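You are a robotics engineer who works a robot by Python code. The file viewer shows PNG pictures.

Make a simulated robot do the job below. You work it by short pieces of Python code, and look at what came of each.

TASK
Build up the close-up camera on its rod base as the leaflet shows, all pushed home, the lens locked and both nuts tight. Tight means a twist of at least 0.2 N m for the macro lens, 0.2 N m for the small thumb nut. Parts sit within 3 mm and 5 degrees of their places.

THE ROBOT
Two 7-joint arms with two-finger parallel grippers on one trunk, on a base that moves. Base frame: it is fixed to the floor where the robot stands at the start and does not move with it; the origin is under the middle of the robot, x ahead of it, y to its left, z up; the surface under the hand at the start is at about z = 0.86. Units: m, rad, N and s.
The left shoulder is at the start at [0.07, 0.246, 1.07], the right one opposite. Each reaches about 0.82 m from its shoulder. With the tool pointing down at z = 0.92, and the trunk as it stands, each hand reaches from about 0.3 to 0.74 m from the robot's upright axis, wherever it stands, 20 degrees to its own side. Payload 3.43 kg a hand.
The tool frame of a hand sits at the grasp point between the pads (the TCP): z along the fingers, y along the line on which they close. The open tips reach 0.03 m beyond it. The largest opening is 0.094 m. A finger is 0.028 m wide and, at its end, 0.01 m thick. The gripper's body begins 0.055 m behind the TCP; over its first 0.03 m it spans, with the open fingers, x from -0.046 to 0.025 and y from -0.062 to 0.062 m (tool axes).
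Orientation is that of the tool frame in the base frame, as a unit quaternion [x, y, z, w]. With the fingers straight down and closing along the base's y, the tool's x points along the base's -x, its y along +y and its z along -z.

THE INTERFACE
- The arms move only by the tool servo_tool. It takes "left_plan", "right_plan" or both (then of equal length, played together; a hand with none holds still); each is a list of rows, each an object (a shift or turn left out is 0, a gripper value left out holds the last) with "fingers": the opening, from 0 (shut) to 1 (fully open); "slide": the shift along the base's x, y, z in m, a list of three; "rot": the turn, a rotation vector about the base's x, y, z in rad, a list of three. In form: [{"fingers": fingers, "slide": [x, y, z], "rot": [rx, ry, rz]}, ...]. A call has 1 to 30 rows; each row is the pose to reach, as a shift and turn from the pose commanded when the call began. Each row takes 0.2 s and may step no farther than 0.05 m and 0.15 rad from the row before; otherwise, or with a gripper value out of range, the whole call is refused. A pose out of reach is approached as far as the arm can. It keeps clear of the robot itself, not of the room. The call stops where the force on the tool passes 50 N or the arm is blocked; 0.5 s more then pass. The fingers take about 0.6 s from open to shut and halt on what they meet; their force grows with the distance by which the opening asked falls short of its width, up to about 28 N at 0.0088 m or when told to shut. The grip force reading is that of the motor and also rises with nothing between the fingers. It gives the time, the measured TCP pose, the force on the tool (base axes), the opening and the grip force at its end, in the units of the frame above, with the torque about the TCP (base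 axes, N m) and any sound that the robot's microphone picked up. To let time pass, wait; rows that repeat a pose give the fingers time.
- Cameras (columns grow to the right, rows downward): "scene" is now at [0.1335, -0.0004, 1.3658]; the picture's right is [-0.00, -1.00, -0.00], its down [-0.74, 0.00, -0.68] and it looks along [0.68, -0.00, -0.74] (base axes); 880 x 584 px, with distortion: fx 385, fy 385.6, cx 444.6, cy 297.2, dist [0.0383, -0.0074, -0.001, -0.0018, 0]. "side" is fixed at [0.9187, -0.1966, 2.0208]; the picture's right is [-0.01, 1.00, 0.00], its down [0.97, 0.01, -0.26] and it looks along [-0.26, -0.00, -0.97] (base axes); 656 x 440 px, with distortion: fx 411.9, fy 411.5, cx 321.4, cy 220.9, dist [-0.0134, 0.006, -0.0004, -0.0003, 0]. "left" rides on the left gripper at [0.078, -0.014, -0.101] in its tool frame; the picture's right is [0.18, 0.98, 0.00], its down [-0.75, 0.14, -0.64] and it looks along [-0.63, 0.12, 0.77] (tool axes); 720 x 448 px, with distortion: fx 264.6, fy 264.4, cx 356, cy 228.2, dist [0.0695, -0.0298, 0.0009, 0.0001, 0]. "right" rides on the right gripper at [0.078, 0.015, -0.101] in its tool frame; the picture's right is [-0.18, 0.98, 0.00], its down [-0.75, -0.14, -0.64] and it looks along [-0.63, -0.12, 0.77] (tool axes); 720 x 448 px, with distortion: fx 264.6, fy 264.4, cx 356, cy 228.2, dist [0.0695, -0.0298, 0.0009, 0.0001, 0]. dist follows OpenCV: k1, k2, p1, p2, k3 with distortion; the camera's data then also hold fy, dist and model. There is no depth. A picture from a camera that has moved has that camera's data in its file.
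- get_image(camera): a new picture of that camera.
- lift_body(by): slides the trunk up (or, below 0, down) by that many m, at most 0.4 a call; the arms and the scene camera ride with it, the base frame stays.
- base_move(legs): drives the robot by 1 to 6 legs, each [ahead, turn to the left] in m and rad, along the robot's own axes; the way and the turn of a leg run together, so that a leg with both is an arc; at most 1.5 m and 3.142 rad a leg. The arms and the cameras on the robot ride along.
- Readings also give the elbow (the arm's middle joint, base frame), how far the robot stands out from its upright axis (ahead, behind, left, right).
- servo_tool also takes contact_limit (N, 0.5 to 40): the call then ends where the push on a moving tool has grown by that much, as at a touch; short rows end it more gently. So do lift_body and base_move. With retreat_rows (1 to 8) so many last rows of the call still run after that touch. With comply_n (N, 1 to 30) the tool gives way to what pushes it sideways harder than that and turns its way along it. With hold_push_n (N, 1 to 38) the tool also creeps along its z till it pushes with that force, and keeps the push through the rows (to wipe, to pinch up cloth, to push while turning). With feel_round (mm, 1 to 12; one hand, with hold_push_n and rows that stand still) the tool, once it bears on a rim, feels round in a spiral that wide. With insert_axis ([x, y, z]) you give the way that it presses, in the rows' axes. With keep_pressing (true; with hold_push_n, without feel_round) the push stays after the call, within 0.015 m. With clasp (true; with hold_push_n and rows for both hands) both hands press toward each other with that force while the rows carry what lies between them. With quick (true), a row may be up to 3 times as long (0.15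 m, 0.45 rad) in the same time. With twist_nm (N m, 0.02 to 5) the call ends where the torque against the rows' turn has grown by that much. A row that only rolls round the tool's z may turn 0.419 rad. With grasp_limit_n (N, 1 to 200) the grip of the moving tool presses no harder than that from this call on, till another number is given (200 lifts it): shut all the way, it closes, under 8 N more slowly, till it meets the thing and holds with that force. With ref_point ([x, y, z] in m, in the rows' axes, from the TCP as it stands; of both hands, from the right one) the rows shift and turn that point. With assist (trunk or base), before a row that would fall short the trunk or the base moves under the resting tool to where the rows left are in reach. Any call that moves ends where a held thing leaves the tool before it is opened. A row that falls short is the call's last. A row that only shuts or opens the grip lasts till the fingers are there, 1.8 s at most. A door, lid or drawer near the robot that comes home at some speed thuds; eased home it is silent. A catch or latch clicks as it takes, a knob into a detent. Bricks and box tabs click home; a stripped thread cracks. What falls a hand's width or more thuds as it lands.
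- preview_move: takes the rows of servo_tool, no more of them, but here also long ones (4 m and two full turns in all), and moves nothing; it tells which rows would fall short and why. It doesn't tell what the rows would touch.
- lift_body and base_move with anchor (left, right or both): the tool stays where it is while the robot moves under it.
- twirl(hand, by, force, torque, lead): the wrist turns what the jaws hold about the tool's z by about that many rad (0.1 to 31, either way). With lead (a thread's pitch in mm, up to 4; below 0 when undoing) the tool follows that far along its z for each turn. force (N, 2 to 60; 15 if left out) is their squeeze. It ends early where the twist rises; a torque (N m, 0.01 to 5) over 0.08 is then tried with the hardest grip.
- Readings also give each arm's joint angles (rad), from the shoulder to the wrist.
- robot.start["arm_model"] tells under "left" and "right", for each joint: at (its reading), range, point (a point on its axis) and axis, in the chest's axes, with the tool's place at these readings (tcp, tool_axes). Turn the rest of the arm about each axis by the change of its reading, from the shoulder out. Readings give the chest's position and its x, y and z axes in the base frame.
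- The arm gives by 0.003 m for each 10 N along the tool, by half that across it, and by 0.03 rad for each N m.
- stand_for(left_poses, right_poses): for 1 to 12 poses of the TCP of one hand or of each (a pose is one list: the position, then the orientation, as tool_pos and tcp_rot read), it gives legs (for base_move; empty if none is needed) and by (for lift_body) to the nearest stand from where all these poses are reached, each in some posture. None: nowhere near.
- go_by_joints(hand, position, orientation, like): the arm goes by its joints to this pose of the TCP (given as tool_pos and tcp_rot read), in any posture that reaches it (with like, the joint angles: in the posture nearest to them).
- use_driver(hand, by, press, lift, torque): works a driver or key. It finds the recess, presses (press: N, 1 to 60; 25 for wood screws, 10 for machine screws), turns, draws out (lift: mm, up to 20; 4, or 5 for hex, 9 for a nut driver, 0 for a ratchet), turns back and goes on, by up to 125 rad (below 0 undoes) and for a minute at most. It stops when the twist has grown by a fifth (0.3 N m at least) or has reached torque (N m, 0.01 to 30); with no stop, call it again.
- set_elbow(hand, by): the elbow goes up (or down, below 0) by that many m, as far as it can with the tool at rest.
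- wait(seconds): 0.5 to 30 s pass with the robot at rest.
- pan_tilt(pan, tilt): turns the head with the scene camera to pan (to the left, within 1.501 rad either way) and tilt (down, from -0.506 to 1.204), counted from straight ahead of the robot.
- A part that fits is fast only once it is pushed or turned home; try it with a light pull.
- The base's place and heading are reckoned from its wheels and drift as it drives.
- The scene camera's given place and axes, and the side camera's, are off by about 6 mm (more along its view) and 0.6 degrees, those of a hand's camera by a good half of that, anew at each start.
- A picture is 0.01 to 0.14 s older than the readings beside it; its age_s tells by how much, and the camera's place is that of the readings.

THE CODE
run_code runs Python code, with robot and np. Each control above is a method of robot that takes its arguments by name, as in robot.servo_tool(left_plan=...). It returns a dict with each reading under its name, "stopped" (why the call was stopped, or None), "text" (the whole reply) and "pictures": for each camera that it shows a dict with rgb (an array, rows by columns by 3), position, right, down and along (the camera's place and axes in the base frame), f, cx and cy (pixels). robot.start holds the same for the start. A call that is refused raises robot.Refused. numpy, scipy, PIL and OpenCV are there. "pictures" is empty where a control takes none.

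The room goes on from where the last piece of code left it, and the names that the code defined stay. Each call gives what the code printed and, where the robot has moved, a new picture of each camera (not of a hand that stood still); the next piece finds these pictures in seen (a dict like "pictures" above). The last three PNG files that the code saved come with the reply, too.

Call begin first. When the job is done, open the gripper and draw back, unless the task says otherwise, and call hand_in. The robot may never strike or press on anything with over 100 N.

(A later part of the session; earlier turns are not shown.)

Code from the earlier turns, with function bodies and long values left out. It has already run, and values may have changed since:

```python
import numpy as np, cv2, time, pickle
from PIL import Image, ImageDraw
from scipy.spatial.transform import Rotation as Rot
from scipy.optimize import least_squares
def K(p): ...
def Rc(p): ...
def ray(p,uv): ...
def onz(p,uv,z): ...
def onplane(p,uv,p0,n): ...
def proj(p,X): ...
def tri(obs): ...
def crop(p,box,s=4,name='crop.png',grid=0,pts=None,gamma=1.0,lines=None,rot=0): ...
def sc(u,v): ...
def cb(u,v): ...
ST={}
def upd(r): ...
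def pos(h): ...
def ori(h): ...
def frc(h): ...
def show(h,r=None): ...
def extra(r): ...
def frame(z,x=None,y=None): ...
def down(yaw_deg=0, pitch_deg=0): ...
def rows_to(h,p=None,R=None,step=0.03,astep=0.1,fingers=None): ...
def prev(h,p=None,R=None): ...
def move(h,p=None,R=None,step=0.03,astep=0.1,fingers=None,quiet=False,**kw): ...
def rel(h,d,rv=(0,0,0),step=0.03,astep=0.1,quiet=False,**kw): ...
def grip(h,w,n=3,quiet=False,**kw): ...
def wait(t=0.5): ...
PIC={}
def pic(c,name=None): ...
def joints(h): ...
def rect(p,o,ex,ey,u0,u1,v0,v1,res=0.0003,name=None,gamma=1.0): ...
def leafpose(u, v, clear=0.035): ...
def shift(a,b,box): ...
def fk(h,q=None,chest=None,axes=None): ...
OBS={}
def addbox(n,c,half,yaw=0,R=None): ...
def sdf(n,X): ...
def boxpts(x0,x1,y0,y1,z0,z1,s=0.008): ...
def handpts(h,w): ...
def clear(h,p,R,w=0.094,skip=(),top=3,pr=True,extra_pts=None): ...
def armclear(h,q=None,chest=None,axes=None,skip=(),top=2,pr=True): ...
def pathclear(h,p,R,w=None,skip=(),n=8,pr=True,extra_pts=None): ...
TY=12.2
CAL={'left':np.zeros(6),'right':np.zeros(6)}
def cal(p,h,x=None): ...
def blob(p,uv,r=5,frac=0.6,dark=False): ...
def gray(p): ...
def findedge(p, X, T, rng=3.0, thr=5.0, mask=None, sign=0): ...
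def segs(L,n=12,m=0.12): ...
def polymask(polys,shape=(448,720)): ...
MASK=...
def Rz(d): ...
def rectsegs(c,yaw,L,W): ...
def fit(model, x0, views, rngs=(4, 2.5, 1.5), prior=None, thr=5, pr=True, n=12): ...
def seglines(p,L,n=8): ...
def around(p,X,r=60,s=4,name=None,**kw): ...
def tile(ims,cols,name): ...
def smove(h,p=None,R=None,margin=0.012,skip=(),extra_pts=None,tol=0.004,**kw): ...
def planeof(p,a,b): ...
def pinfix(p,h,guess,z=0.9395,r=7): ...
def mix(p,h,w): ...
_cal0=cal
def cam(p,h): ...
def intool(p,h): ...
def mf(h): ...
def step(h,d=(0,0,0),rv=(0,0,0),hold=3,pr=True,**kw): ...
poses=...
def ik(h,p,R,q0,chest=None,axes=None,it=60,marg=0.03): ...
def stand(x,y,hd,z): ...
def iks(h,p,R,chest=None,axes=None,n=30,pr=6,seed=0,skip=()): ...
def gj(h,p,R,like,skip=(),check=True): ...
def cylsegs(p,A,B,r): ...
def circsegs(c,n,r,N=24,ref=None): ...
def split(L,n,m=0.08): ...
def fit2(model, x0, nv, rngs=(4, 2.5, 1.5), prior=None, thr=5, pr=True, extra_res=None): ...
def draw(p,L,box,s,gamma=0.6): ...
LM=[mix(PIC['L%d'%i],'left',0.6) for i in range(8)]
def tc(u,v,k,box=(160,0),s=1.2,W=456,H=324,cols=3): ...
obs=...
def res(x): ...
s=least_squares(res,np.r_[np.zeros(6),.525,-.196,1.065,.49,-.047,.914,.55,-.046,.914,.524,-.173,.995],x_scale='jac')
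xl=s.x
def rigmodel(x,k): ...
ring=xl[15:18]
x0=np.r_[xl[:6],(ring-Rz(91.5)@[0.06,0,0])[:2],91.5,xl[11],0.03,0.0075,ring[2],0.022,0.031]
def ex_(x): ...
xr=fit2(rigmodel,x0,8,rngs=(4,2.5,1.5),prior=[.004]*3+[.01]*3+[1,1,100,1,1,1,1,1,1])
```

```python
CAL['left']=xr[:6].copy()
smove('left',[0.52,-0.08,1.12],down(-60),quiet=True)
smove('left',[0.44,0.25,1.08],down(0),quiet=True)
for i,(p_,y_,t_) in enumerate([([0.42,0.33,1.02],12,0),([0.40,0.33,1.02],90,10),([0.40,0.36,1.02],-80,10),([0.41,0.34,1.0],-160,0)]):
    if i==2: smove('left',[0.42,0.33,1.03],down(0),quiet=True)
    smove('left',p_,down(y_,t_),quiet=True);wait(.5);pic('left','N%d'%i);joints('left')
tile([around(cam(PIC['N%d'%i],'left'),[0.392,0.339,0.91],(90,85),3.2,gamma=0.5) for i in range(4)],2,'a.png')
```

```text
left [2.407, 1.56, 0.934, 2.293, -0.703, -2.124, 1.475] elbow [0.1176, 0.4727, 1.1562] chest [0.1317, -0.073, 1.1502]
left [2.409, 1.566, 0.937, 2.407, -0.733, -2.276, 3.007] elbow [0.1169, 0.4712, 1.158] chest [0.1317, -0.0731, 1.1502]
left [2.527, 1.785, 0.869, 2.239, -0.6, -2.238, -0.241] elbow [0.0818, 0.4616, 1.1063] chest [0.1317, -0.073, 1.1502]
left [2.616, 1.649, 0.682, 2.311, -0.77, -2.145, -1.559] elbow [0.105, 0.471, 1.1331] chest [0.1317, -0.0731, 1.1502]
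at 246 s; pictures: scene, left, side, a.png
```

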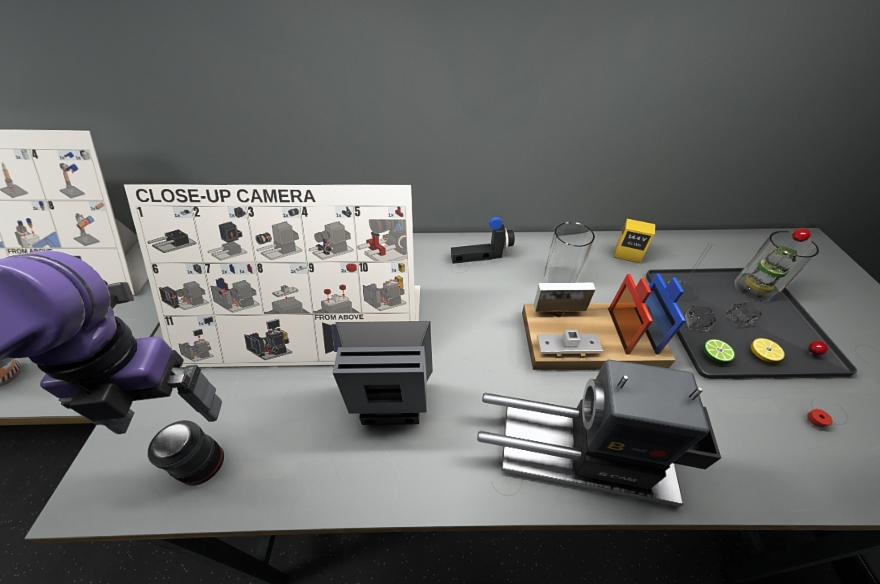

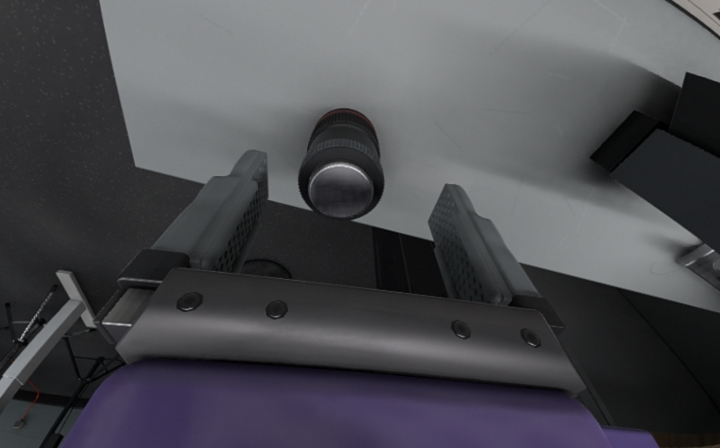

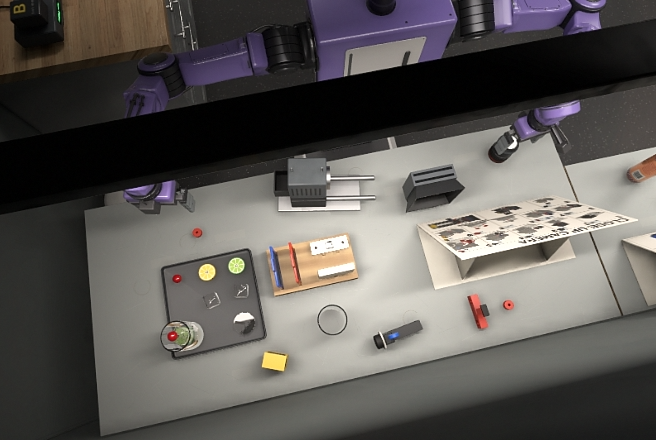

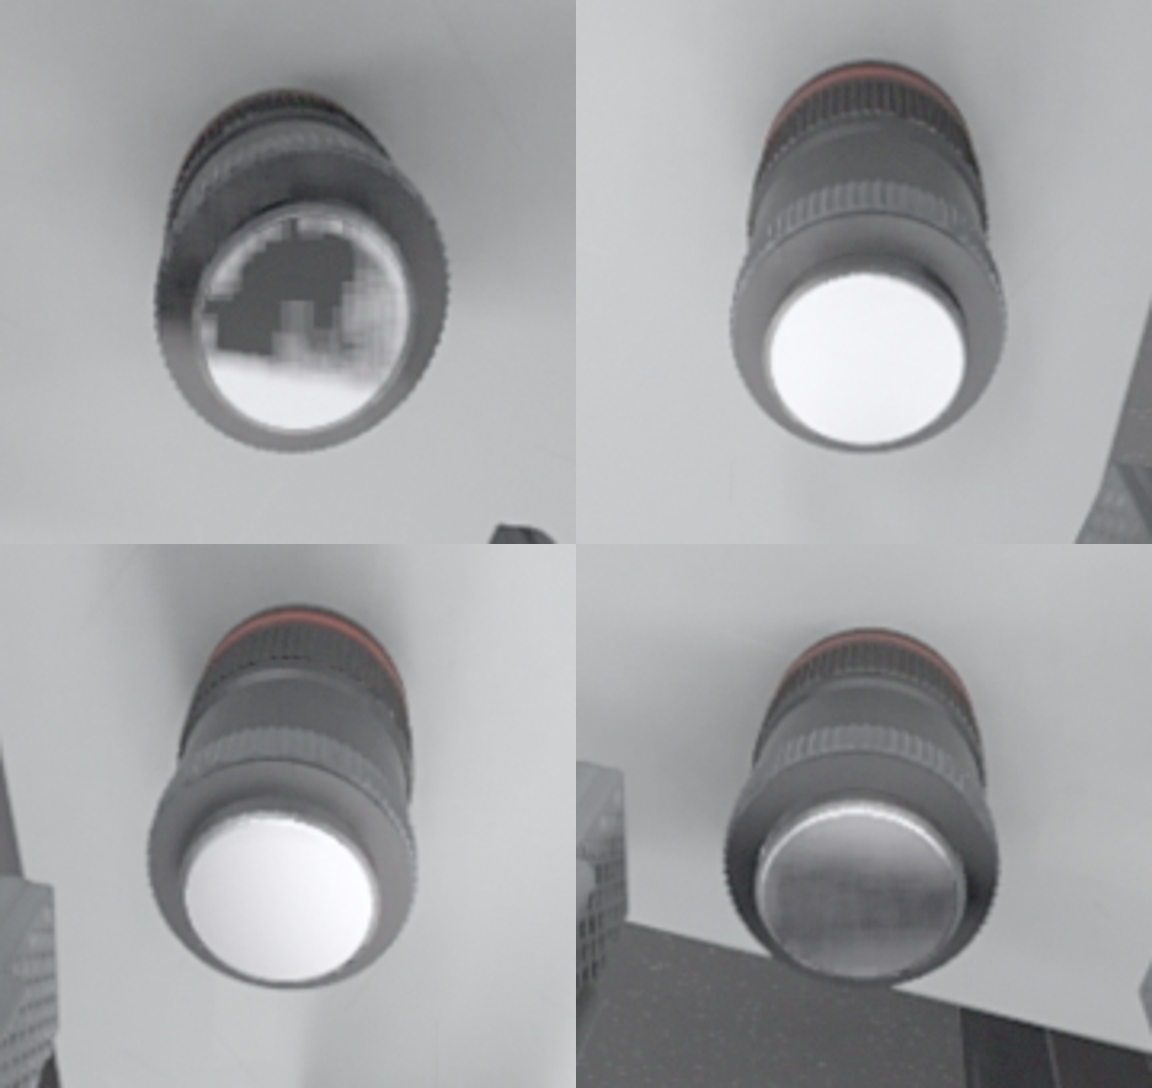

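```python
N=[cam(PIC['N%d'%i],'left') for i in range(4)]
def lc(u,v,k):
    c=proj(N[k],[0.392,0.339,0.91]);return tc(u,v,k,(int(c[0])-90,int(c[1])-85),3.2,576,544,2)
t,e=tri([(N[0],lc(303,321,0)),(N[1],lc(867,358,1)),(N[2],lc(279,896,2)),(N[3],lc(861,892,3))]);print(t,e)
def lensmodel(x,k):
    p=N[k];c=np.array([x[0],x[1],0]);Z=np.array([0,0,1.])
    L=circsegs(c+Z*x[3],Z,x[4],30)
    o=p['position']-c;o[2]=0;o/=np.linalg.norm(o)
    if k in(1,2): L+=circsegs(c+Z*x[2],Z,x[7],24)
    if k>0: L+=[s for s in circsegs(c+Z*x[5],Z,x[6],40) if (s[0]-c)@o>0.02]
    L+=split(cylsegs(p,c+Z*0.875,c+Z*0.89,x[8]),3) if k>0 else []
    return p,MASK['left'],L
xn=fit2(lensmodel,[t[0],t[1],t[2],t[2]-0.008,0.031,0.861,0.029,0.0205,0.03],4,rngs=(3,2,1.5))
tile([draw(N[k],lensmodel(xn,k)[2],np.r_[proj(N[k],[0.392,0.339,0.91])-70,proj(N[k],[0.392,0.339,0.91])+70],3,0.5) for k in(1,2,3)],3,'a.png')
# table edge near the lens
E=[onz(N[3],q,0.86) for q in[(136,166),(260,194),(400,227),(600,278)]];print(np.array(E))
Rh=frame([np.cos(.21),np.sin(.21),0],x=[0,0,-1])
print('now');S=iks('left',[0.392,0.339,0.90],Rh,skip=('lens',))
for st in[(0.0,-0.10,12,1.15),(0.0,-0.10,12,1.05),(0.13,-0.076,12,1.25)]:
    print(st);S=iks('left',[0.392,0.339,0.90],Rh,*stand(*st),pr=3,skip=('lens',))
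```

```text
[0.3916 0.3393 0.9433] [[0.2, 0.0], [0.2, -0.6], [0.2, 0.6], [-0.8, -0.2]]
fit [0.3919 0.3395 0.9467 0.9331 0.0311 0.8611 0.029  0.0204 0.0299] n 181 med px 0.34
[[ 0.2703  0.4961  0.86  ]
 [ 0.2983  0.3876  0.86  ]
 [ 0.3357  0.2341  0.86  ]
 [ 0.3976 -0.0482  0.86  ]]
now
  m0.11 [ 1.25  1.82  0.69  2.41 -1.85  1.37 -1.12] elb [0.03 0.45 1.15] (0.0615, 'fore2', 'table')
  m0.11 [ 1.27  1.83  0.67  2.41  2.06 -1.35  2.79] elb [0.03 0.45 1.14] (0.0615, 'fore2', 'table')
  m0.10 [ 2.07  1.01 -0.35  2.41 -1.89  2.25 -1.35] elb [0.23 0.46 1.2 ] (0.0616, 'fore2', 'table')
  m0.11 [ 1.57  1.99  0.43  2.41  1.9  -1.15  2.71] elb [-0.01  0.42  1.12] (0.0615, 'fore2', 'table')
  m0.11 [ 1.86  2.44  0.3   2.41  1.45 -0.65  2.64] elb [-0.09  0.33  1.06] (0.0615, 'fore2', 'table')
  m0.11 [-0.03  1.73  1.89  2.41 -1.84  1.65 -1.19] elb [0.1  0.47 1.17] (0.0615, 'fore2', 'table')
(0.0, -0.1, 12, 1.15)
  m0.34 [ 1.33  1.48  0.94  2.17 -1.41  1.27 -1.14] elb [-0.    0.44  1.12] (0.0615, 'fore2', 'table')
  m0.34 [ 1.9   0.01 -0.32  2.17 -1.    2.37 -0.62] elb [0.29 0.23 1.22] (0.0615, 'fore2', 'table')
  m0.34 [ 0.71  1.5   1.57  2.17 -1.41  1.22 -1.15] elb [-0.01  0.44  1.11] (0.0615, 'fore2', 'table')
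(0.0, -0.1, 12, 1.05)
  m0.10 [ 1.19  1.73  1.35  2.41 -1.1   1.01 -1.26] elb [-0.06  0.44  1.05] (0.0615, 'fore2', 'table')
  m0.10 [ 1.75  1.78  0.83  2.41 -1.07  0.92 -1.33] elb [-0.08  0.43  1.02] (0.0615, 'fore2', 'table')
  m0.10 [ 1.03  1.73  1.5   2.41 -1.11  1.03 -1.25] elb [-0.06  0.44  1.06] (0.0615, 'fore2', 'table')
(0.13, -0.076, 12, 1.25)
  m0.46 [ 0.17  1.41  1.64  2.06 -1.93  1.65 -1.15] elb [0.1  0.46 1.18] (0.0616, 'fore2', 'table')
  m0.46 [ 1.39  1.1   0.24  2.06 -1.9   2.19 -1.31] elb [0.22 0.46 1.2 ] (0.0615, 'fore2', 'table')
  m0.46 [ 1.44  0.94  0.12  2.06 -1.92  2.39 -1.38] elb [0.26 0.44 1.2 ] (0.0615, 'fore2', 'table')
at 246 s; pictures: a.png
```

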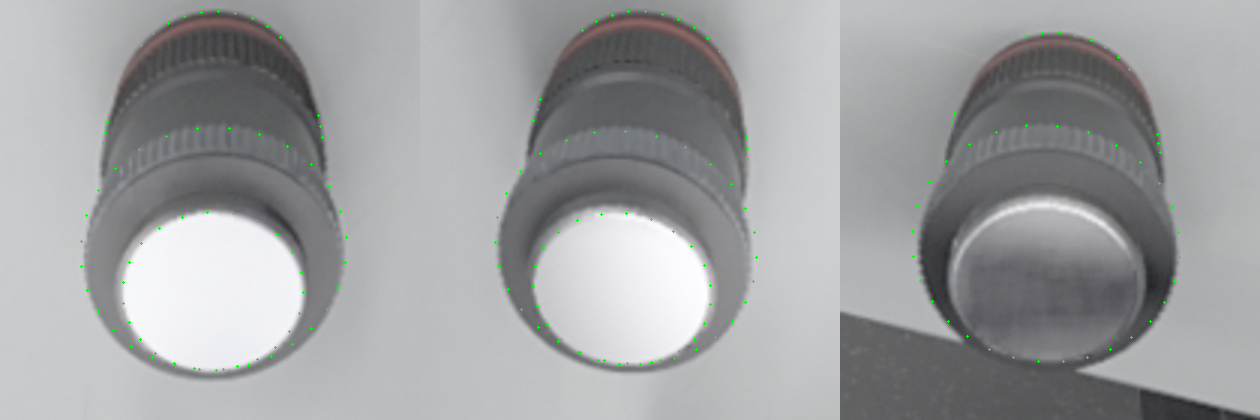

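```python
addbox('lens',[0.3917,0.3394,0.902],[0.031,0.031,0.043],12)
smove('left',[0.41,0.34,1.02],down(-70),quiet=True)
smove('left',[0.3917,0.3394,1.0],down(12),quiet=True)
smove('left',[0.3917,0.3394,0.932],down(12),margin=0.008,step=0.015,contact_limit=6,quiet=True)
grip('left',0.07,quiet=True);grip('left',0);z0=pos('left')[2]
rel('left',[0,0,0.008],step=0.004,quiet=True);wait(1);show('left');print(mf('left'))
rel('left',Rz(12.2)@[-0.03,0,0],step=0.01,quiet=True)
r=rel('left',[0,0,-0.012],step=0.002,contact_limit=3)
```

```text
>> left joints allow a turn about the tool's z of: [4.712, -1.571]
left pos [0.3921 0.3388 0.93  ] x [-0.978 -0.209  0.   ] z [ 0.    -0.004 -1.   ] F [0.2, 0.1, -0.6] T [-0.05, 0.0, 0.01] open 0.0596 grip 28.1 stop None
left pos [0.3942 0.3397 0.9376] x [-0.978 -0.209  0.   ] z [ 0.    -0.004 -1.   ] F [0.0, 0.1, -2.8] T [-0.01, -0.01, -0.02] open 0.0596 grip 28.3 stop None
[-0.15  0.05 -3.58]
  >> left joints allow a turn about the tool's z of: [4.712, -1.745] | stopped in row 7 (left hand): the force on the tool changed by as much as was asked; the commanded pose now lies on the row's line, as far along as the tool got
left pos [0.3623 0.3332 0.9305] x [-0.978 -0.209  0.   ] z [ 0.    -0.004 -1.   ] F [0.3, 0.6, -3.1] T [-0.01, 0.0, 0.02] open 0.0596 grip 28.1 stop stopped in row 7 (left hand): the force on the tool changed by as much as was asked; the commanded pose now lies on the row's line, as far along as the tool got
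at 264 s; pictures: scene, left, side
```

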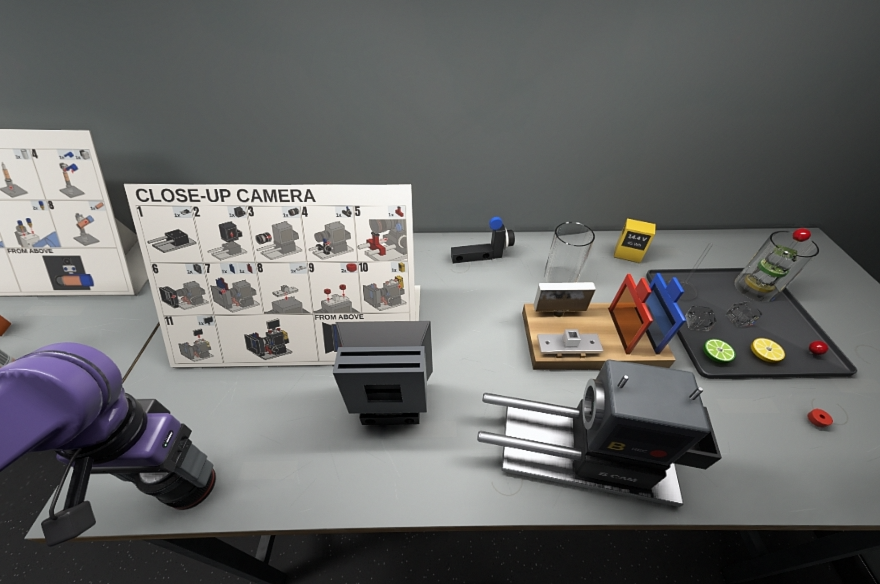

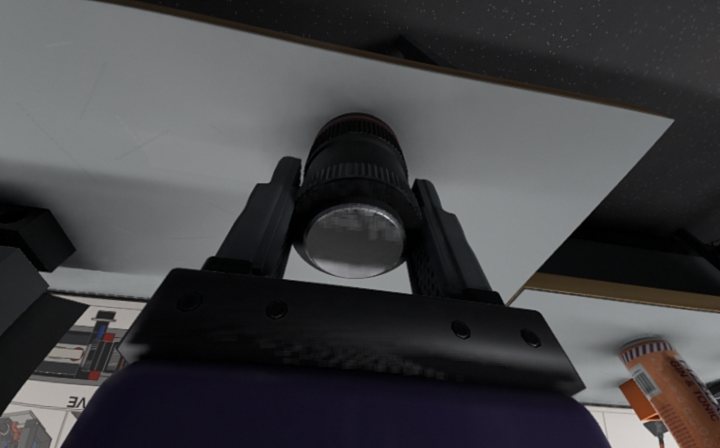

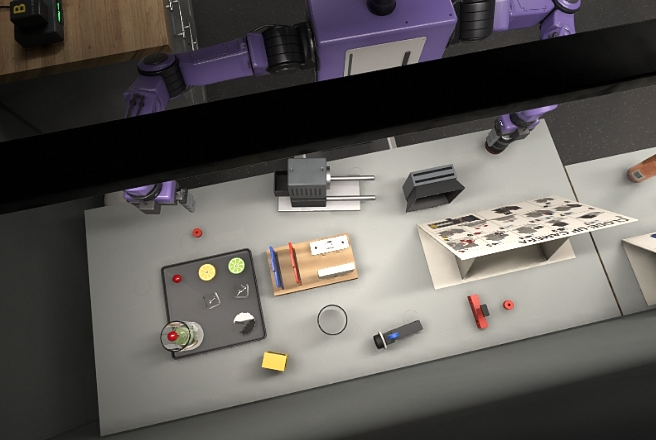

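```python
step('left',[0,0,-0.0012]);LC=pos('left').copy()
grip('left',0.094,quiet=True)
addbox('lens',[LC[0],LC[1],0.902],[0.031,0.031,0.043],12)
addbox('table',np.array([0.2983,0.3876,0.83])+Rz(TY)@[0.31,0,0],[0.31,1.5,0.03],TY)
smove('left',[LC[0],LC[1],1.0],None,margin=0.008,quiet=True);wait(.5);pic('left','N4')
r=upd(robot.lift_body(by=0.10));extra(r);show('left');joints('left')
Rh=frame(Rz(12)@[1,0,0],x=[0,0,-1])
def simpath(h,way,q=None,n=8,skip=(),w=0.094,extra_pts=None):
    q=np.array(ST[h+'_joint angles']) if q is None else q;_,p0,M,_=fk(h,q);R0=Rot.from_matrix(M)
    for p,R in way:
        rv=(R*R0.inv()).as_rotvec();worst=[];allok=True
        for t in np.linspace(0,1,n+1)[1:]:
            pp=p0+t*(np.array(p)-p0);RR=Rot.from_rotvec(rv*t)*R0
            q,ok=ik(h,pp,RR,q);allok&=ok;worst+=[armclear(h,q,skip=skip,pr=False)[0],clear(h,pp,RR,w,skip,1,False,extra_pts)[0]]
        print(allok,q.round(2),'elb',fk(h,q)[0][3].round(2),min(worst));p0=np.array(p);R0=R
    return q
q=simpath('left',[([0.38,0.336,1.02],down(12,45)),([LC[0],LC[1],1.0],Rh),([LC[0],LC[1],0.905],Rh)],skip=('lens',))
prev('left',[LC[0],LC[1],1.0],Rh)
```

```text
[0.3624 0.3327 0.9305] F [-0.8  1.6  0.4] T [0.01, -0.03, -0.01] 0.0596
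left pos [0.3625 0.3309 1.0988] x [-0.978 -0.209  0.002] z [-0.002 -0.004 -1.   ] F [-0.3, 0.2, 0.2] T [0.0, 0.0, 0.04] open 0.0938 grip 0.1 stop None
left [2.327, 1.845, 1.021, 2.473, -0.688, -2.313, 1.539] elbow [0.0593, 0.4539, 1.2022] chest [0.1319, -0.0735, 1.2497]
False [ 1.84  2.25  0.88  2.48 -2.08 -0.79  0.62] elb [-0.05  0.39  1.19] (0.1289, 'finger', 'table')
False [ 1.73  2.54  0.65  2.48 -2.83  0.26  0.35] elb [-0.11  0.31  1.19] (0.0487, 'cam', 'table')
True [ 2.02  2.48  0.05  2.1  -2.41  0.82 -0.65] elb [-0.08  0.32  1.12] (0.0203, 'body', 'table')
preview left hand would fall short: row 1, 2, 3, 4, 5, 6, 7, 8, 9, 10 (row 1: joint 4 at its end (1 is at the shoulder); short by 0.006 m and 0.087 rad; another posture of the arm reaches the last pose; with assist the robot looks for a place from which the rows are in reach)
at 269 s; pictures: scene, right, left, side
```

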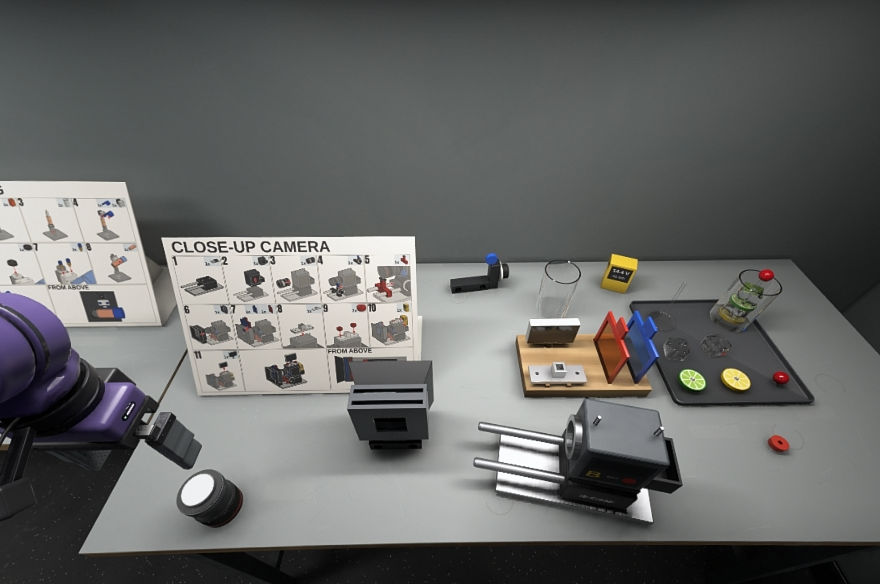

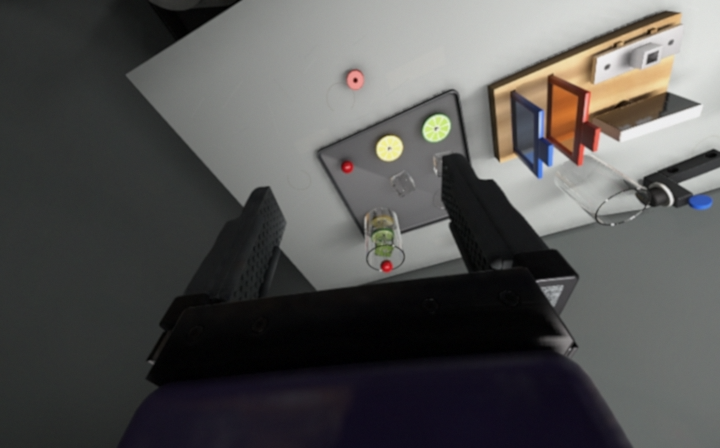

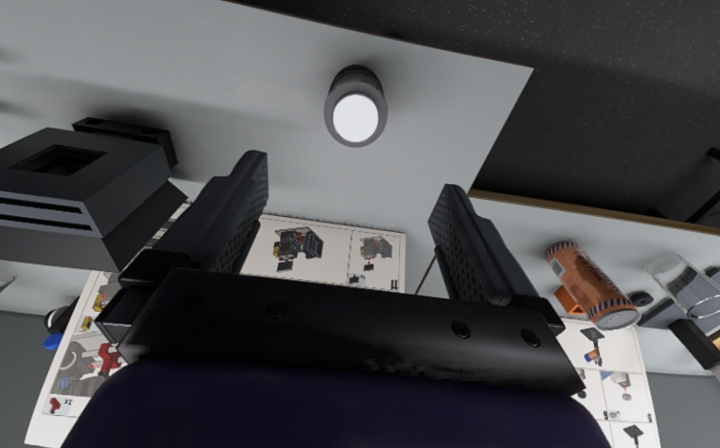

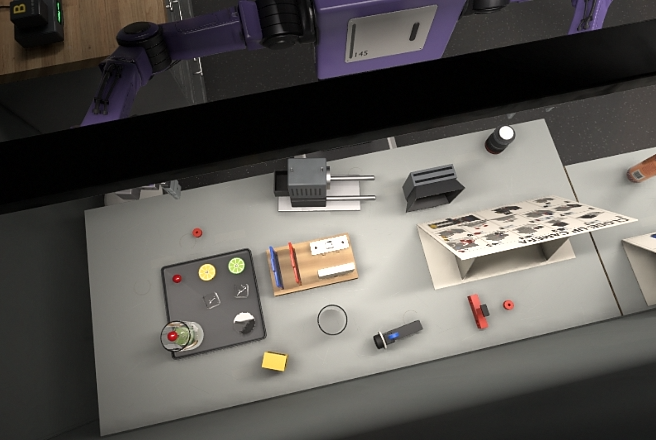

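```python
print('coil',onz(N[3],(268,268),0),'stand legs',onz(N[3],(105,385),0),onz(N[3],(125,365),0.0))
a=rect(cam(PIC['r3'],'right'),[0,0,0],[0,-1,0],[-1,0,0],-1,1,-0.5,1.3,0.004,None,0.5)
b=rect(N[3],[0,0,0],[0,-1,0],[-1,0,0],-1,1,-0.5,1.3,0.004,None,0.5)
Image.fromarray(np.hstack([a,b])).save('a.png')
sv=dict(ST)
d=Rz(12)@[-0.18,0,0]
ST['chest position']=np.array(ST['chest position'])+d
q0,ok=ik('left',pos('left')+d,ori('left'),ST['left_joint angles'])
q=simpath('left',[([0.36,0.333,1.08],down(12,0)),([0.37,0.336,1.03],down(12,45)),([LC[0],LC[1],1.0],Rh),([LC[0],LC[1],0.905],Rh)],q=q0,skip=('lens',))
S=iks('left',[LC[0],LC[1],0.905],Rh,skip=('lens',),pr=8)
ST.update(sv)
```

```text
coil [-0.8506  0.2145  0.    ] stand legs [-3.2539  1.0207  0.    ] [-2.6765  0.8742  0.    ]
True [ 2.2   1.16  0.88  1.82 -0.84 -1.7   1.08] elb [0.04 0.42 1.32] (0.1711, 'finger', 'matte')
True [ 2.07  1.59  0.8   2.26 -2.16 -0.96  1.27] elb [-0.06  0.43  1.24] (0.1389, 'finger', 'table')
False [ 2.59  2.54  0.22  2.1  -2.83 -0.06  0.35] elb [-0.16  0.29  1.03] (0.0487, 'cam', 'table')
False [ 2.68  2.54  0.03  1.77 -2.83  0.32  0.1 ] elb [-0.14  0.29  1.02] (0.0203, 'body', 'table')
  m0.68 [ 1.34  1.1   0.67  1.84 -1.48  1.6  -1.02] elb [0.06 0.42 1.19] (0.0911, 'fore2', 'table')
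  m0.60 [ 1.63  0.27 -0.12  1.84 -1.1   2.27 -0.77] elb [0.23 0.28 1.24] (0.0911, 'fore2', 'table')
  m0.68 [ 0.76  1.24  1.37  1.84 -1.56  1.34 -1.04] elb [-0.    0.42  1.16] (0.0911, 'fore2', 'table')
  m0.68 [ 0.81  1.24  1.32  1.84 -1.55  1.36 -1.04] elb [-0.    0.42  1.16] (0.0911, 'fore2', 'table')
  m0.35 [ 1.56 -0.05 -0.32  1.84 -2.23 -2.32 -1.95] elb [0.26 0.2  1.22] (0.0911, 'fore2', 'table')
  m0.31 [ 1.54 -0.09 -0.35  1.84 -0.75  2.32 -0.48] elb [0.26 0.19 1.21] (0.0911, 'fore2', 'table')
  m0.20 [ 1.49 -0.21 -0.44  1.84 -2.08 -2.29 -1.82] elb [0.26 0.16 1.2 ] (0.0911, 'fore2', 'table')
  m0.18 [ 2.72  2.38 -0.21  1.84  1.57 -0.57  2.52] elb [-0.13  0.32  1.04] (0.0911, 'fore2', 'table')
at 269 s; pictures: a.png
```

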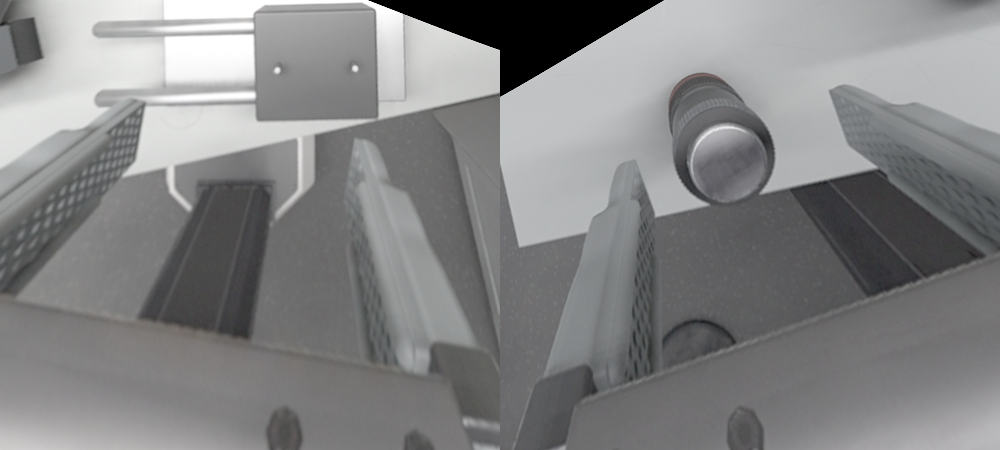

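```python
r=upd(robot.base_move(legs=[[-0.18,0]]));extra(r);print(ST['robot x, y, heading']);joints('left')
q,ok=ik('left',[LC[0],LC[1],0.905],Rh,[1.34,1.1,0.67,1.84,-1.48,1.6,-1.02])
q=simpath('left',[([LC[0],LC[1],1.02],Rh),([0.37,0.3,1.06],down(12,45)),([0.36,0.26,1.08],down(12,0)),([0.36,0.10,1.08],down(-88.5,0)),([0.35,-0.10,1.06],down(-88.5,0))],q=q,skip=('lens',))
```

```text
[-0.045, -0.113, 0.212]
left [2.327, 1.845, 1.021, 2.473, -0.686, -2.314, 1.539] elbow [-0.1188, 0.4163, 1.2017] chest [-0.0467, -0.1105, 1.2492]
True [ 1.66  1.48  0.68  2.18 -1.32  1.21 -1.14] elb [-0.04  0.44  1.23] (0.0339, 'cam', 'table')
True [ 1.94  1.52  1.    2.34  0.46  1.11 -2.35] elb [-0.05  0.44  1.25] (0.0816, 'cam', 'table')
True [ 2.05  1.08  1.08  1.92  1.23  1.72 -2.89] elb [0.06 0.41 1.31] (0.129, 'finger', 'matte')
False [ 2.86  0.41  0.33  2.19  1.41  0.47 -2.97] elb [0.05 0.27 1.5 ] (0.0988, 'finger', 'matte')
False [ 2.7   0.35  0.77  2.07  1.4   0.81 -2.97] elb [0.09 0.25 1.49] (0.1021, 'finger', 'body')
at 271 s; pictures: scene, right, left, side
```

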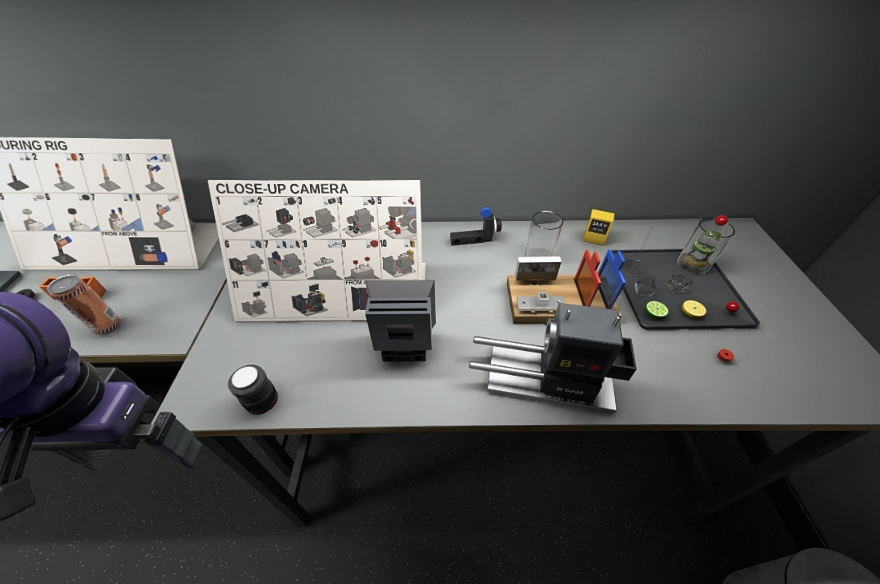

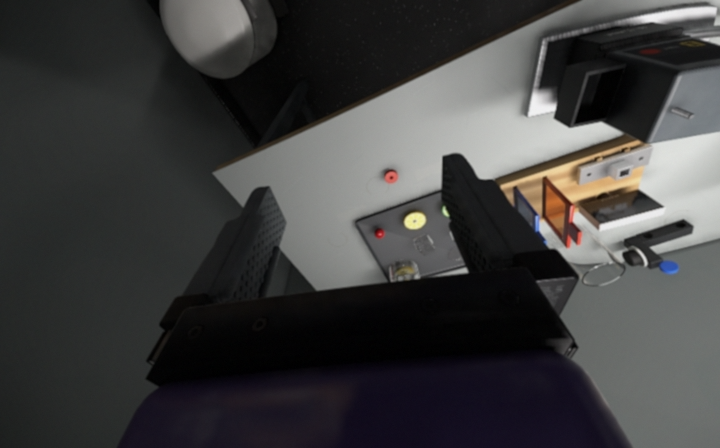

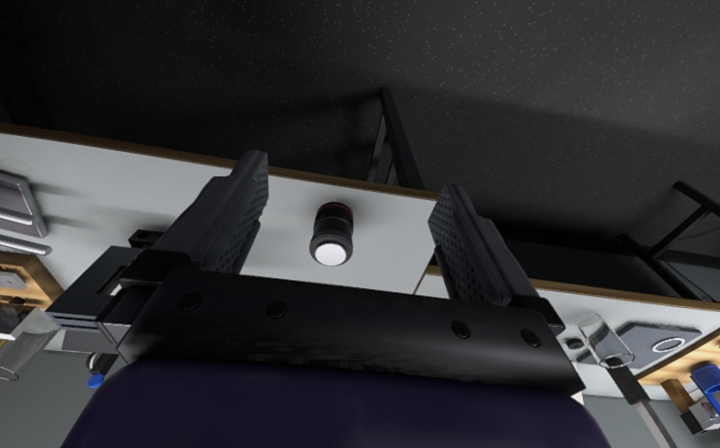

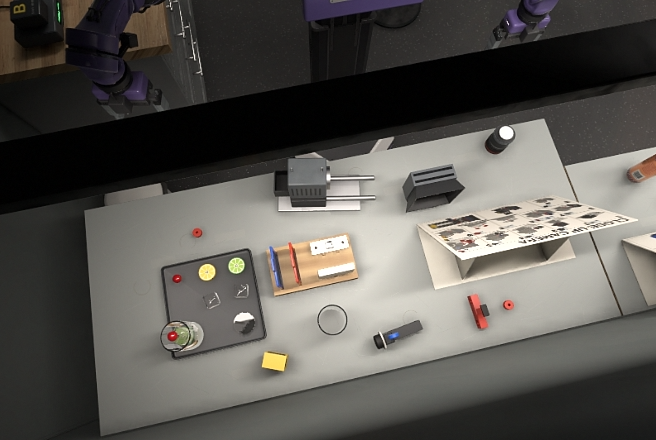

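```python
fw=Rz(12)@np.array([1.,0,0])
gj('left',np.array([LC[0],LC[1],0.96])-0.075*fw,Rh,[1.4,1.1,0.67,2.1,-1.45,1.55,-1.05])
wait(.5);p=pic('left','N5')
```

```text
joint path [ 1.48  1.44  0.55  2.17 -1.63  1.51 -1.14] (0.0021, 'finger', 'lens')
Traceback (most recent call last):
  File "code44", line 3, in <module>
    gj('left',np.array([LC[0],LC[1],0.96])-0.075*fw,Rh,[1.4,1.1,0.67,2.1,-1.45,1.55,-1.05])
    ~~^^^^^^^^^^^^^^^^^^^^^^^^^^^^^^^^^^^^^^^^^^^^^^^^^^^^^^^^^^^^^^^^^^^^^^^^^^^^^^^^^^^^^
  File "code34", line 10, in gj
    if check and min(worst)[0]<0.025: raise Exception('too close')
                                      ^^^^^^^^^^^^^^^^^^^^^^^^^^^^
Exception: too close
at 271 s; pictures: none, as the robot has not moved
```

```python
gj('left',np.array([LC[0],LC[1],0.97])-0.15*fw,Rh,[1.4,1.1,0.67,2.1,-1.45,1.55,-1.05])
```

```text
joint path [ 1.42  1.69  0.47  2.31 -1.87  1.48 -1.15] (0.0277, 'finger', 'lens')
left pos [0.2151 0.3022 0.9687] x [ 0.    -0.001 -1.   ] z [ 0.978  0.21  -0.   ] F [-0.4, -0.4, 0.3] T [-0.01, -0.01, 0.0] open 0.0938 grip 0.1 stop None
left [1.47, 1.712, 0.426, 2.311, -1.88, 1.468, -1.145] elbow [-0.1201, 0.4205, 1.2259] chest [-0.0449, -0.1109, 1.2499]
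at 276 s; pictures: scene, left, side
```

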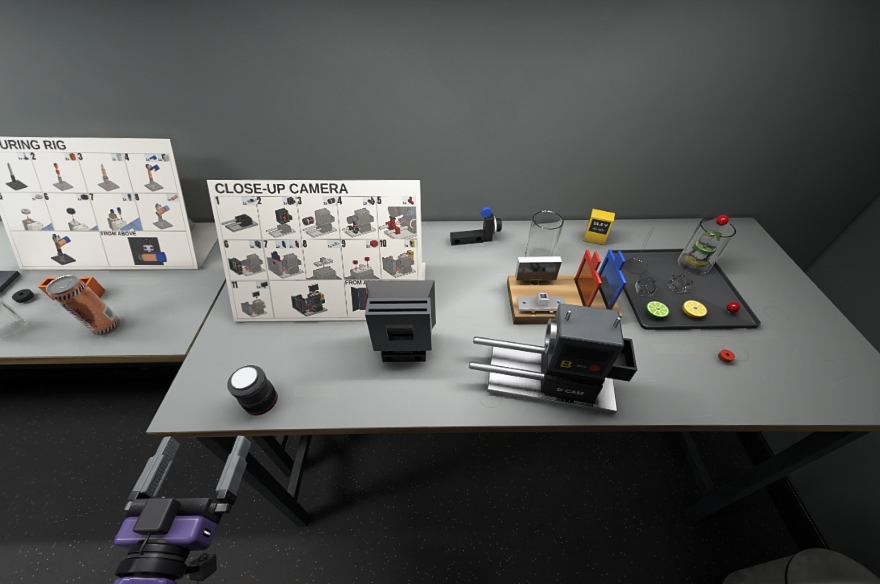

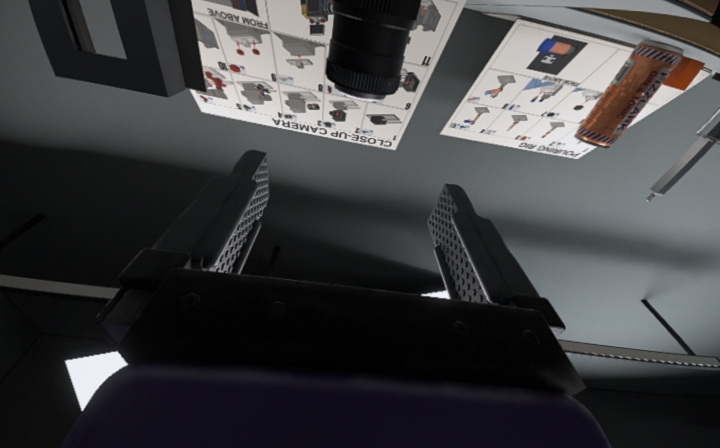

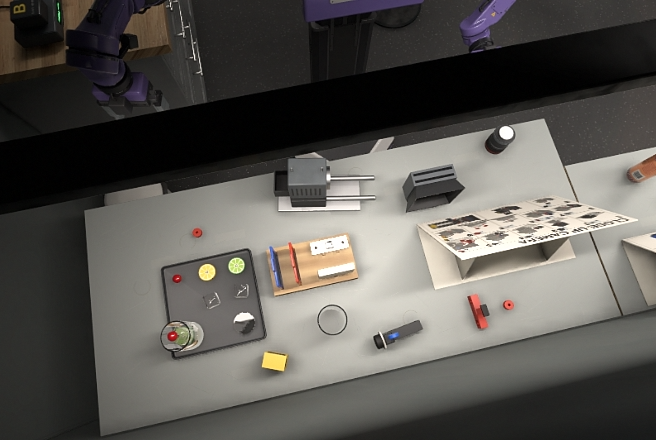

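```python
smove('left',np.array([LC[0],LC[1],0.95])-0.075*fw,Rh,quiet=True);wait(.5);p=cam(pic('left','N6'),'left')
side=Rz(12)@np.array([0,1.,0])
a=rect(p,[LC[0],LC[1],0.86],-side,[0,0,-1],-0.05,0.05,-0.1,0.01,0.0002,None,0.5)
im=Image.fromarray(a);d=ImageDraw.Draw(im);d.line([(250,0),(250,550)],fill=(0,255,0))
for z in range(0,100,10): d.line([(0,500-z*5),(15,500-z*5)],fill=(255,255,0));d.text((18,495-z*5),str(z),fill=(255,255,0))
im.save('a.png')
x=fit2(lambda x,k:(p,MASK['left'],split(cylsegs(p,LC*[1,1,0]+x[0]*side+[0,0,0.9],LC*[1,1,0]+x[0]*side+[0,0,0.92],x[1]),8)),[0,0.029],1,rngs=(8,3))
```

```text
fit [0.0007 0.029 ] n 12 med px 0.84
at 278 s; pictures: scene, left, side, a.png
```

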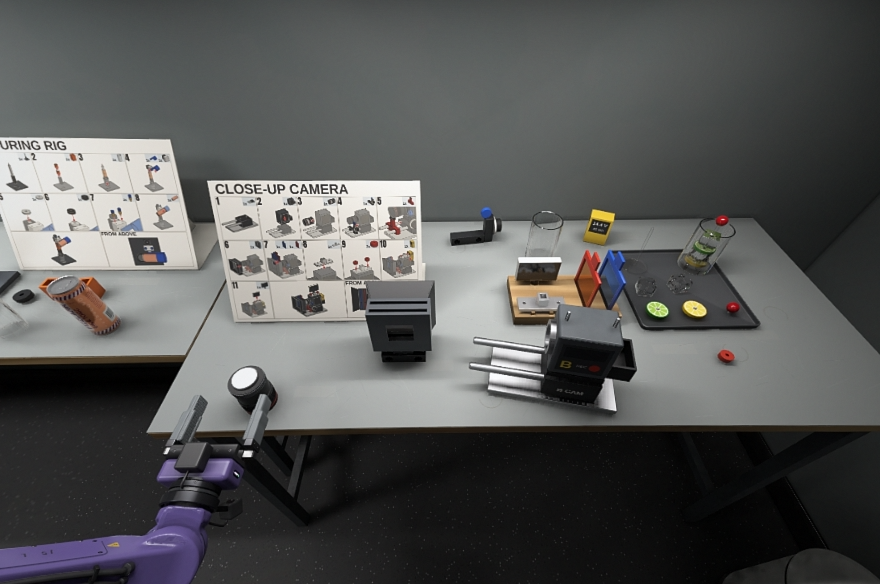

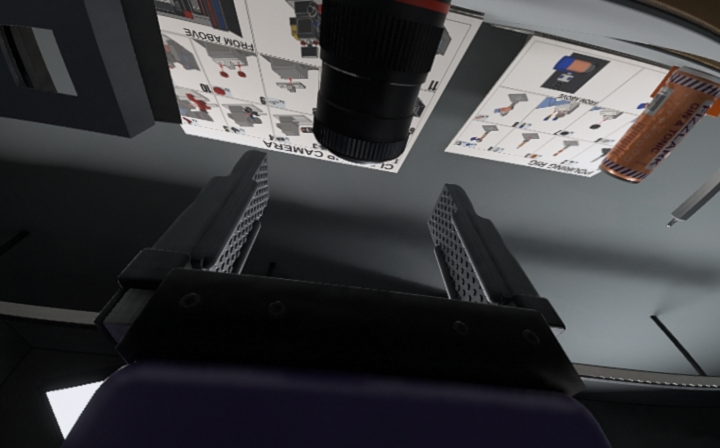

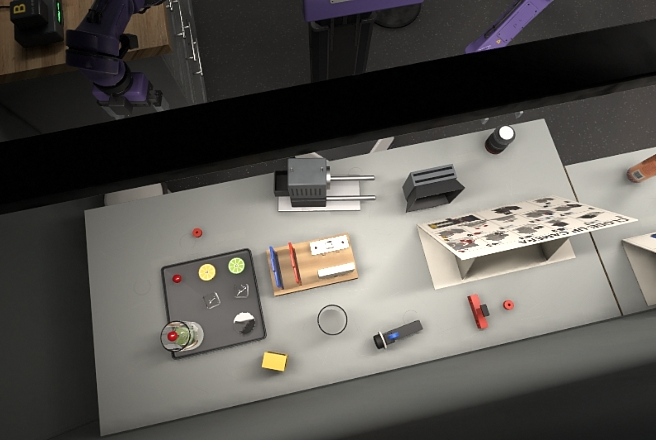

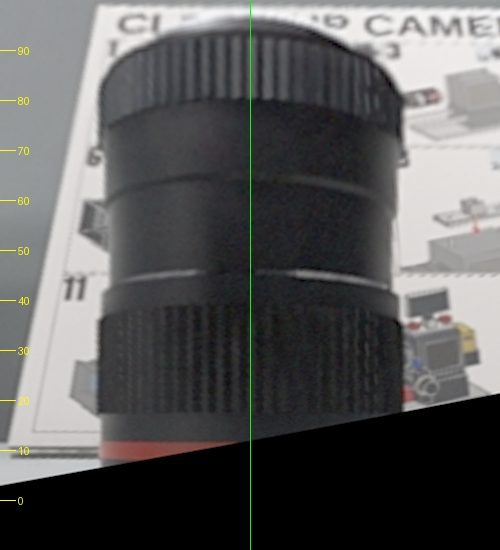

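```python
tg=np.array([LC[0],LC[1],0.893])
clear('left',tg,Rh,skip=('lens',))
smove('left',tg-0.075*fw,Rh,quiet=True)
smove('left',tg,Rh,margin=0.004,step=0.01,contact_limit=5,quiet=True)
grip('left',0.068,quiet=True);grip('left',0,grasp_limit_n=200)
lens_gp=pos('left').copy()
rel('left',[0,0,0.02],step=0.005,quiet=True)
smove('left',tg+[0,0,0.10]-0.01*fw,Rh,skip=('lens',),quiet=True);wait(1);show('left');joints('left');pic('left','N7')
del OBS['lens']
```

```text
clear [(0.0088, 'body', 'table'), (0.017, 'finger', 'table'), (0.0339, 'cam', 'table')]
  >> left joints allow a turn about the tool's z of: [1.92, -4.014]
left pos [0.3628 0.3334 0.8937] x [ 0.002 -0.001 -1.   ] z [0.98  0.198 0.001] F [2.5, 0.7, 0.3] T [0.01, -0.01, 0.0] open 0.0634 grip 28.2 stop None
left pos [0.3522 0.3313 0.9909] x [-0.005  0.002 -1.   ] z [ 0.978  0.208 -0.004] F [-0.1, -0.1, -3.9] T [0.0, -0.02, 0.03] open 0.0634 grip 27.6 stop None
left [1.707, 1.389, 0.52, 2.14, -1.401, 1.349, -1.114] elbow [-0.0172, 0.4353, 1.234] chest [-0.045, -0.1107, 1.2499]
at 288 s; pictures: scene, left, side
```

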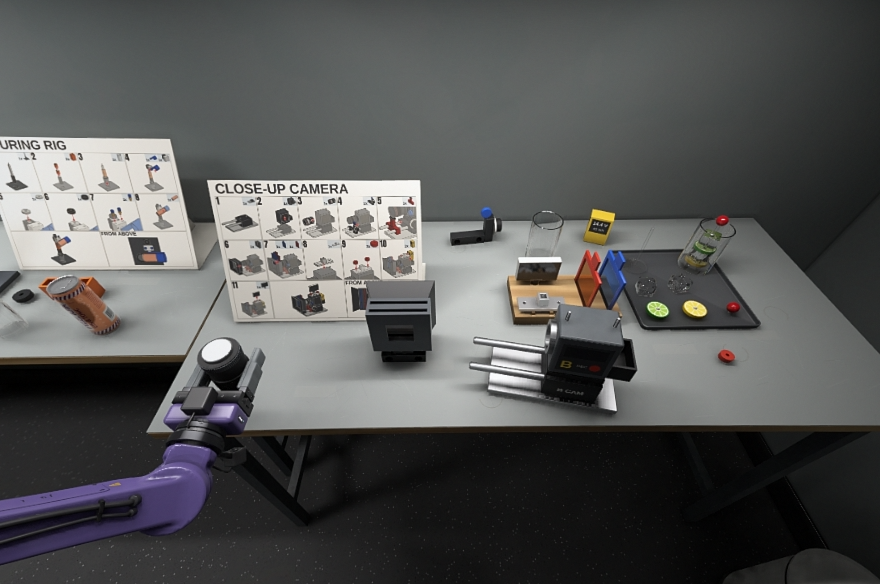

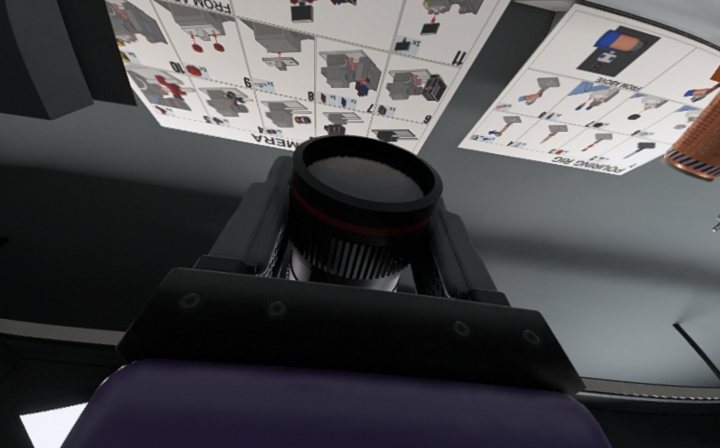

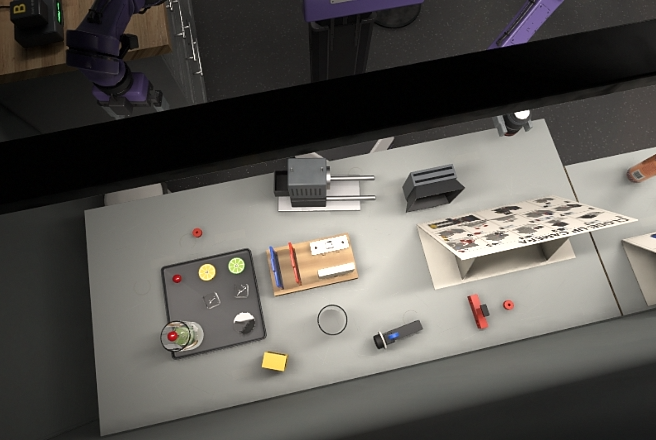

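```python
LENS=boxpts(-.058,.034,-.031,.031,-.031,.031)
q=simpath('left',[([0.40,0.31,1.06],down(20,45)),([0.42,0.26,1.10],down(70,0)),([0.42,0.24,1.10],down(170,0)),([0.42,0.20,1.10],down(271.5,0))],w=0.064,extra_pts=LENS)
sv=dict(ST)
AX=Rz(91.55)@np.array([1.,0,0]);LAT=Rz(91.55)@np.array([0,1.,0]);RO=np.array([0.5267,-0.2342,0])
def rig(a,b,z): return RO+a*AX+b*LAT+np.array([0,0,z])
def roll(deg): return Rot.from_rotvec(-AX*np.radians(deg))*down(271.55)
for st in[(0.131,-0.074,12,1.25),(0.131,-0.074,12,1.15),(0.18,-0.064,12,1.2)]:
    print(st);ST['chest position'],ST['chest axes']=stand(*st)
    q1,ok=ik('left',rig(0.108,0,0.995),roll(0),q)
    print(ok,q1.round(2))
    simpath('left',[(rig(0.108,0,0.995),roll(-20)),(rig(0.108,0,0.995),roll(-40))],q=q1,w=0.064,skip=('mount',))
    simpath('left',[(rig(0.108,0,0.995),roll(30)),(rig(0.108,0,0.995),roll(60))],q=q1,w=0.064,skip=('mount',))
ST.update(sv)
```

```text
True [ 2.18  1.33  0.74  2.23  0.43  1.14 -2.11] elb [-0.    0.43  1.28] (0.0665, 'cam', 'table')
True [ 2.09  0.87  1.01  1.67  1.38  1.68 -1.96] elb [0.11 0.38 1.34] (0.1035, 'finger', 'matte')
True [ 2.02  0.86  1.11  1.69  1.32  1.72 -0.17] elb [0.12 0.38 1.33] (0.0912, 'held', 'matte')
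True [1.92 0.82 1.25 1.72 1.24 1.78 1.69] elb [0.14 0.38 1.32] (0.0775, 'finger', 'matte')
(0.131, -0.074, 12, 1.25)
True [ 1.63 -0.08  1.34  1.54  1.16  1.6   2.52]
True [ 1.56 -0.16  1.35  1.25  1.39  1.8   2.17] elb [0.44 0.17 1.24] (0.0116, 'body', 'body')
True [ 1.5  -0.31  1.26  0.85  1.54  2.14  1.77] elb [0.43 0.12 1.22] (0.0116, 'body', 'body')
True [ 1.68 -0.09  1.25  1.83  0.58  1.61  2.97] elb [0.44 0.19 1.27] (0.0116, 'body', 'body')
True [ 1.52 -0.16  1.13  1.91 -0.28  2.06  2.97] elb [0.44 0.17 1.22] (0.0116, 'body', 'body')
(0.131, -0.074, 12, 1.15)
True [ 1.81 -0.06  1.46  1.56  1.28  1.75  2.43]
True [ 1.75 -0.13  1.44  1.28  1.47  1.96  2.13] elb [0.44 0.17 1.2 ] (0.0116, 'body', 'body')
True [ 1.7  -0.27  1.34  0.94  1.59  2.29  1.77] elb [0.43 0.13 1.18] (0.0116, 'body', 'body')
True [ 1.95 -0.05  1.38  1.88  0.87  1.61  2.89] elb [0.42 0.19 1.25] (0.0116, 'body', 'body')
True [ 1.83 -0.14  1.29  2.03  0.03  2.04  2.97] elb [0.43 0.17 1.21] (0.0116, 'body', 'body')
(0.18, -0.064, 12, 1.2)
True [ 1.72 -0.07  1.42  1.71  1.2   1.67  2.64]
True [ 1.64 -0.1   1.43  1.47  1.42  1.82  2.34] elb [0.49 0.19 1.22] (0.0116, 'body', 'body')
True [ 1.57 -0.19  1.39  1.19  1.59  2.07  2.04] elb [0.49 0.17 1.2 ] (0.0116, 'body', 'body')
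True [ 1.75 -0.11  1.37  1.96  0.6   1.78  2.97] elb [0.48 0.19 1.25] (0.0116, 'body', 'body')
True [ 1.69 -0.25  1.21  2.05 -0.17  2.24  2.97] elb [0.48 0.15 1.22] (0.0116, 'body', 'body')
at 288 s; pictures: none, as the robot has not moved
```

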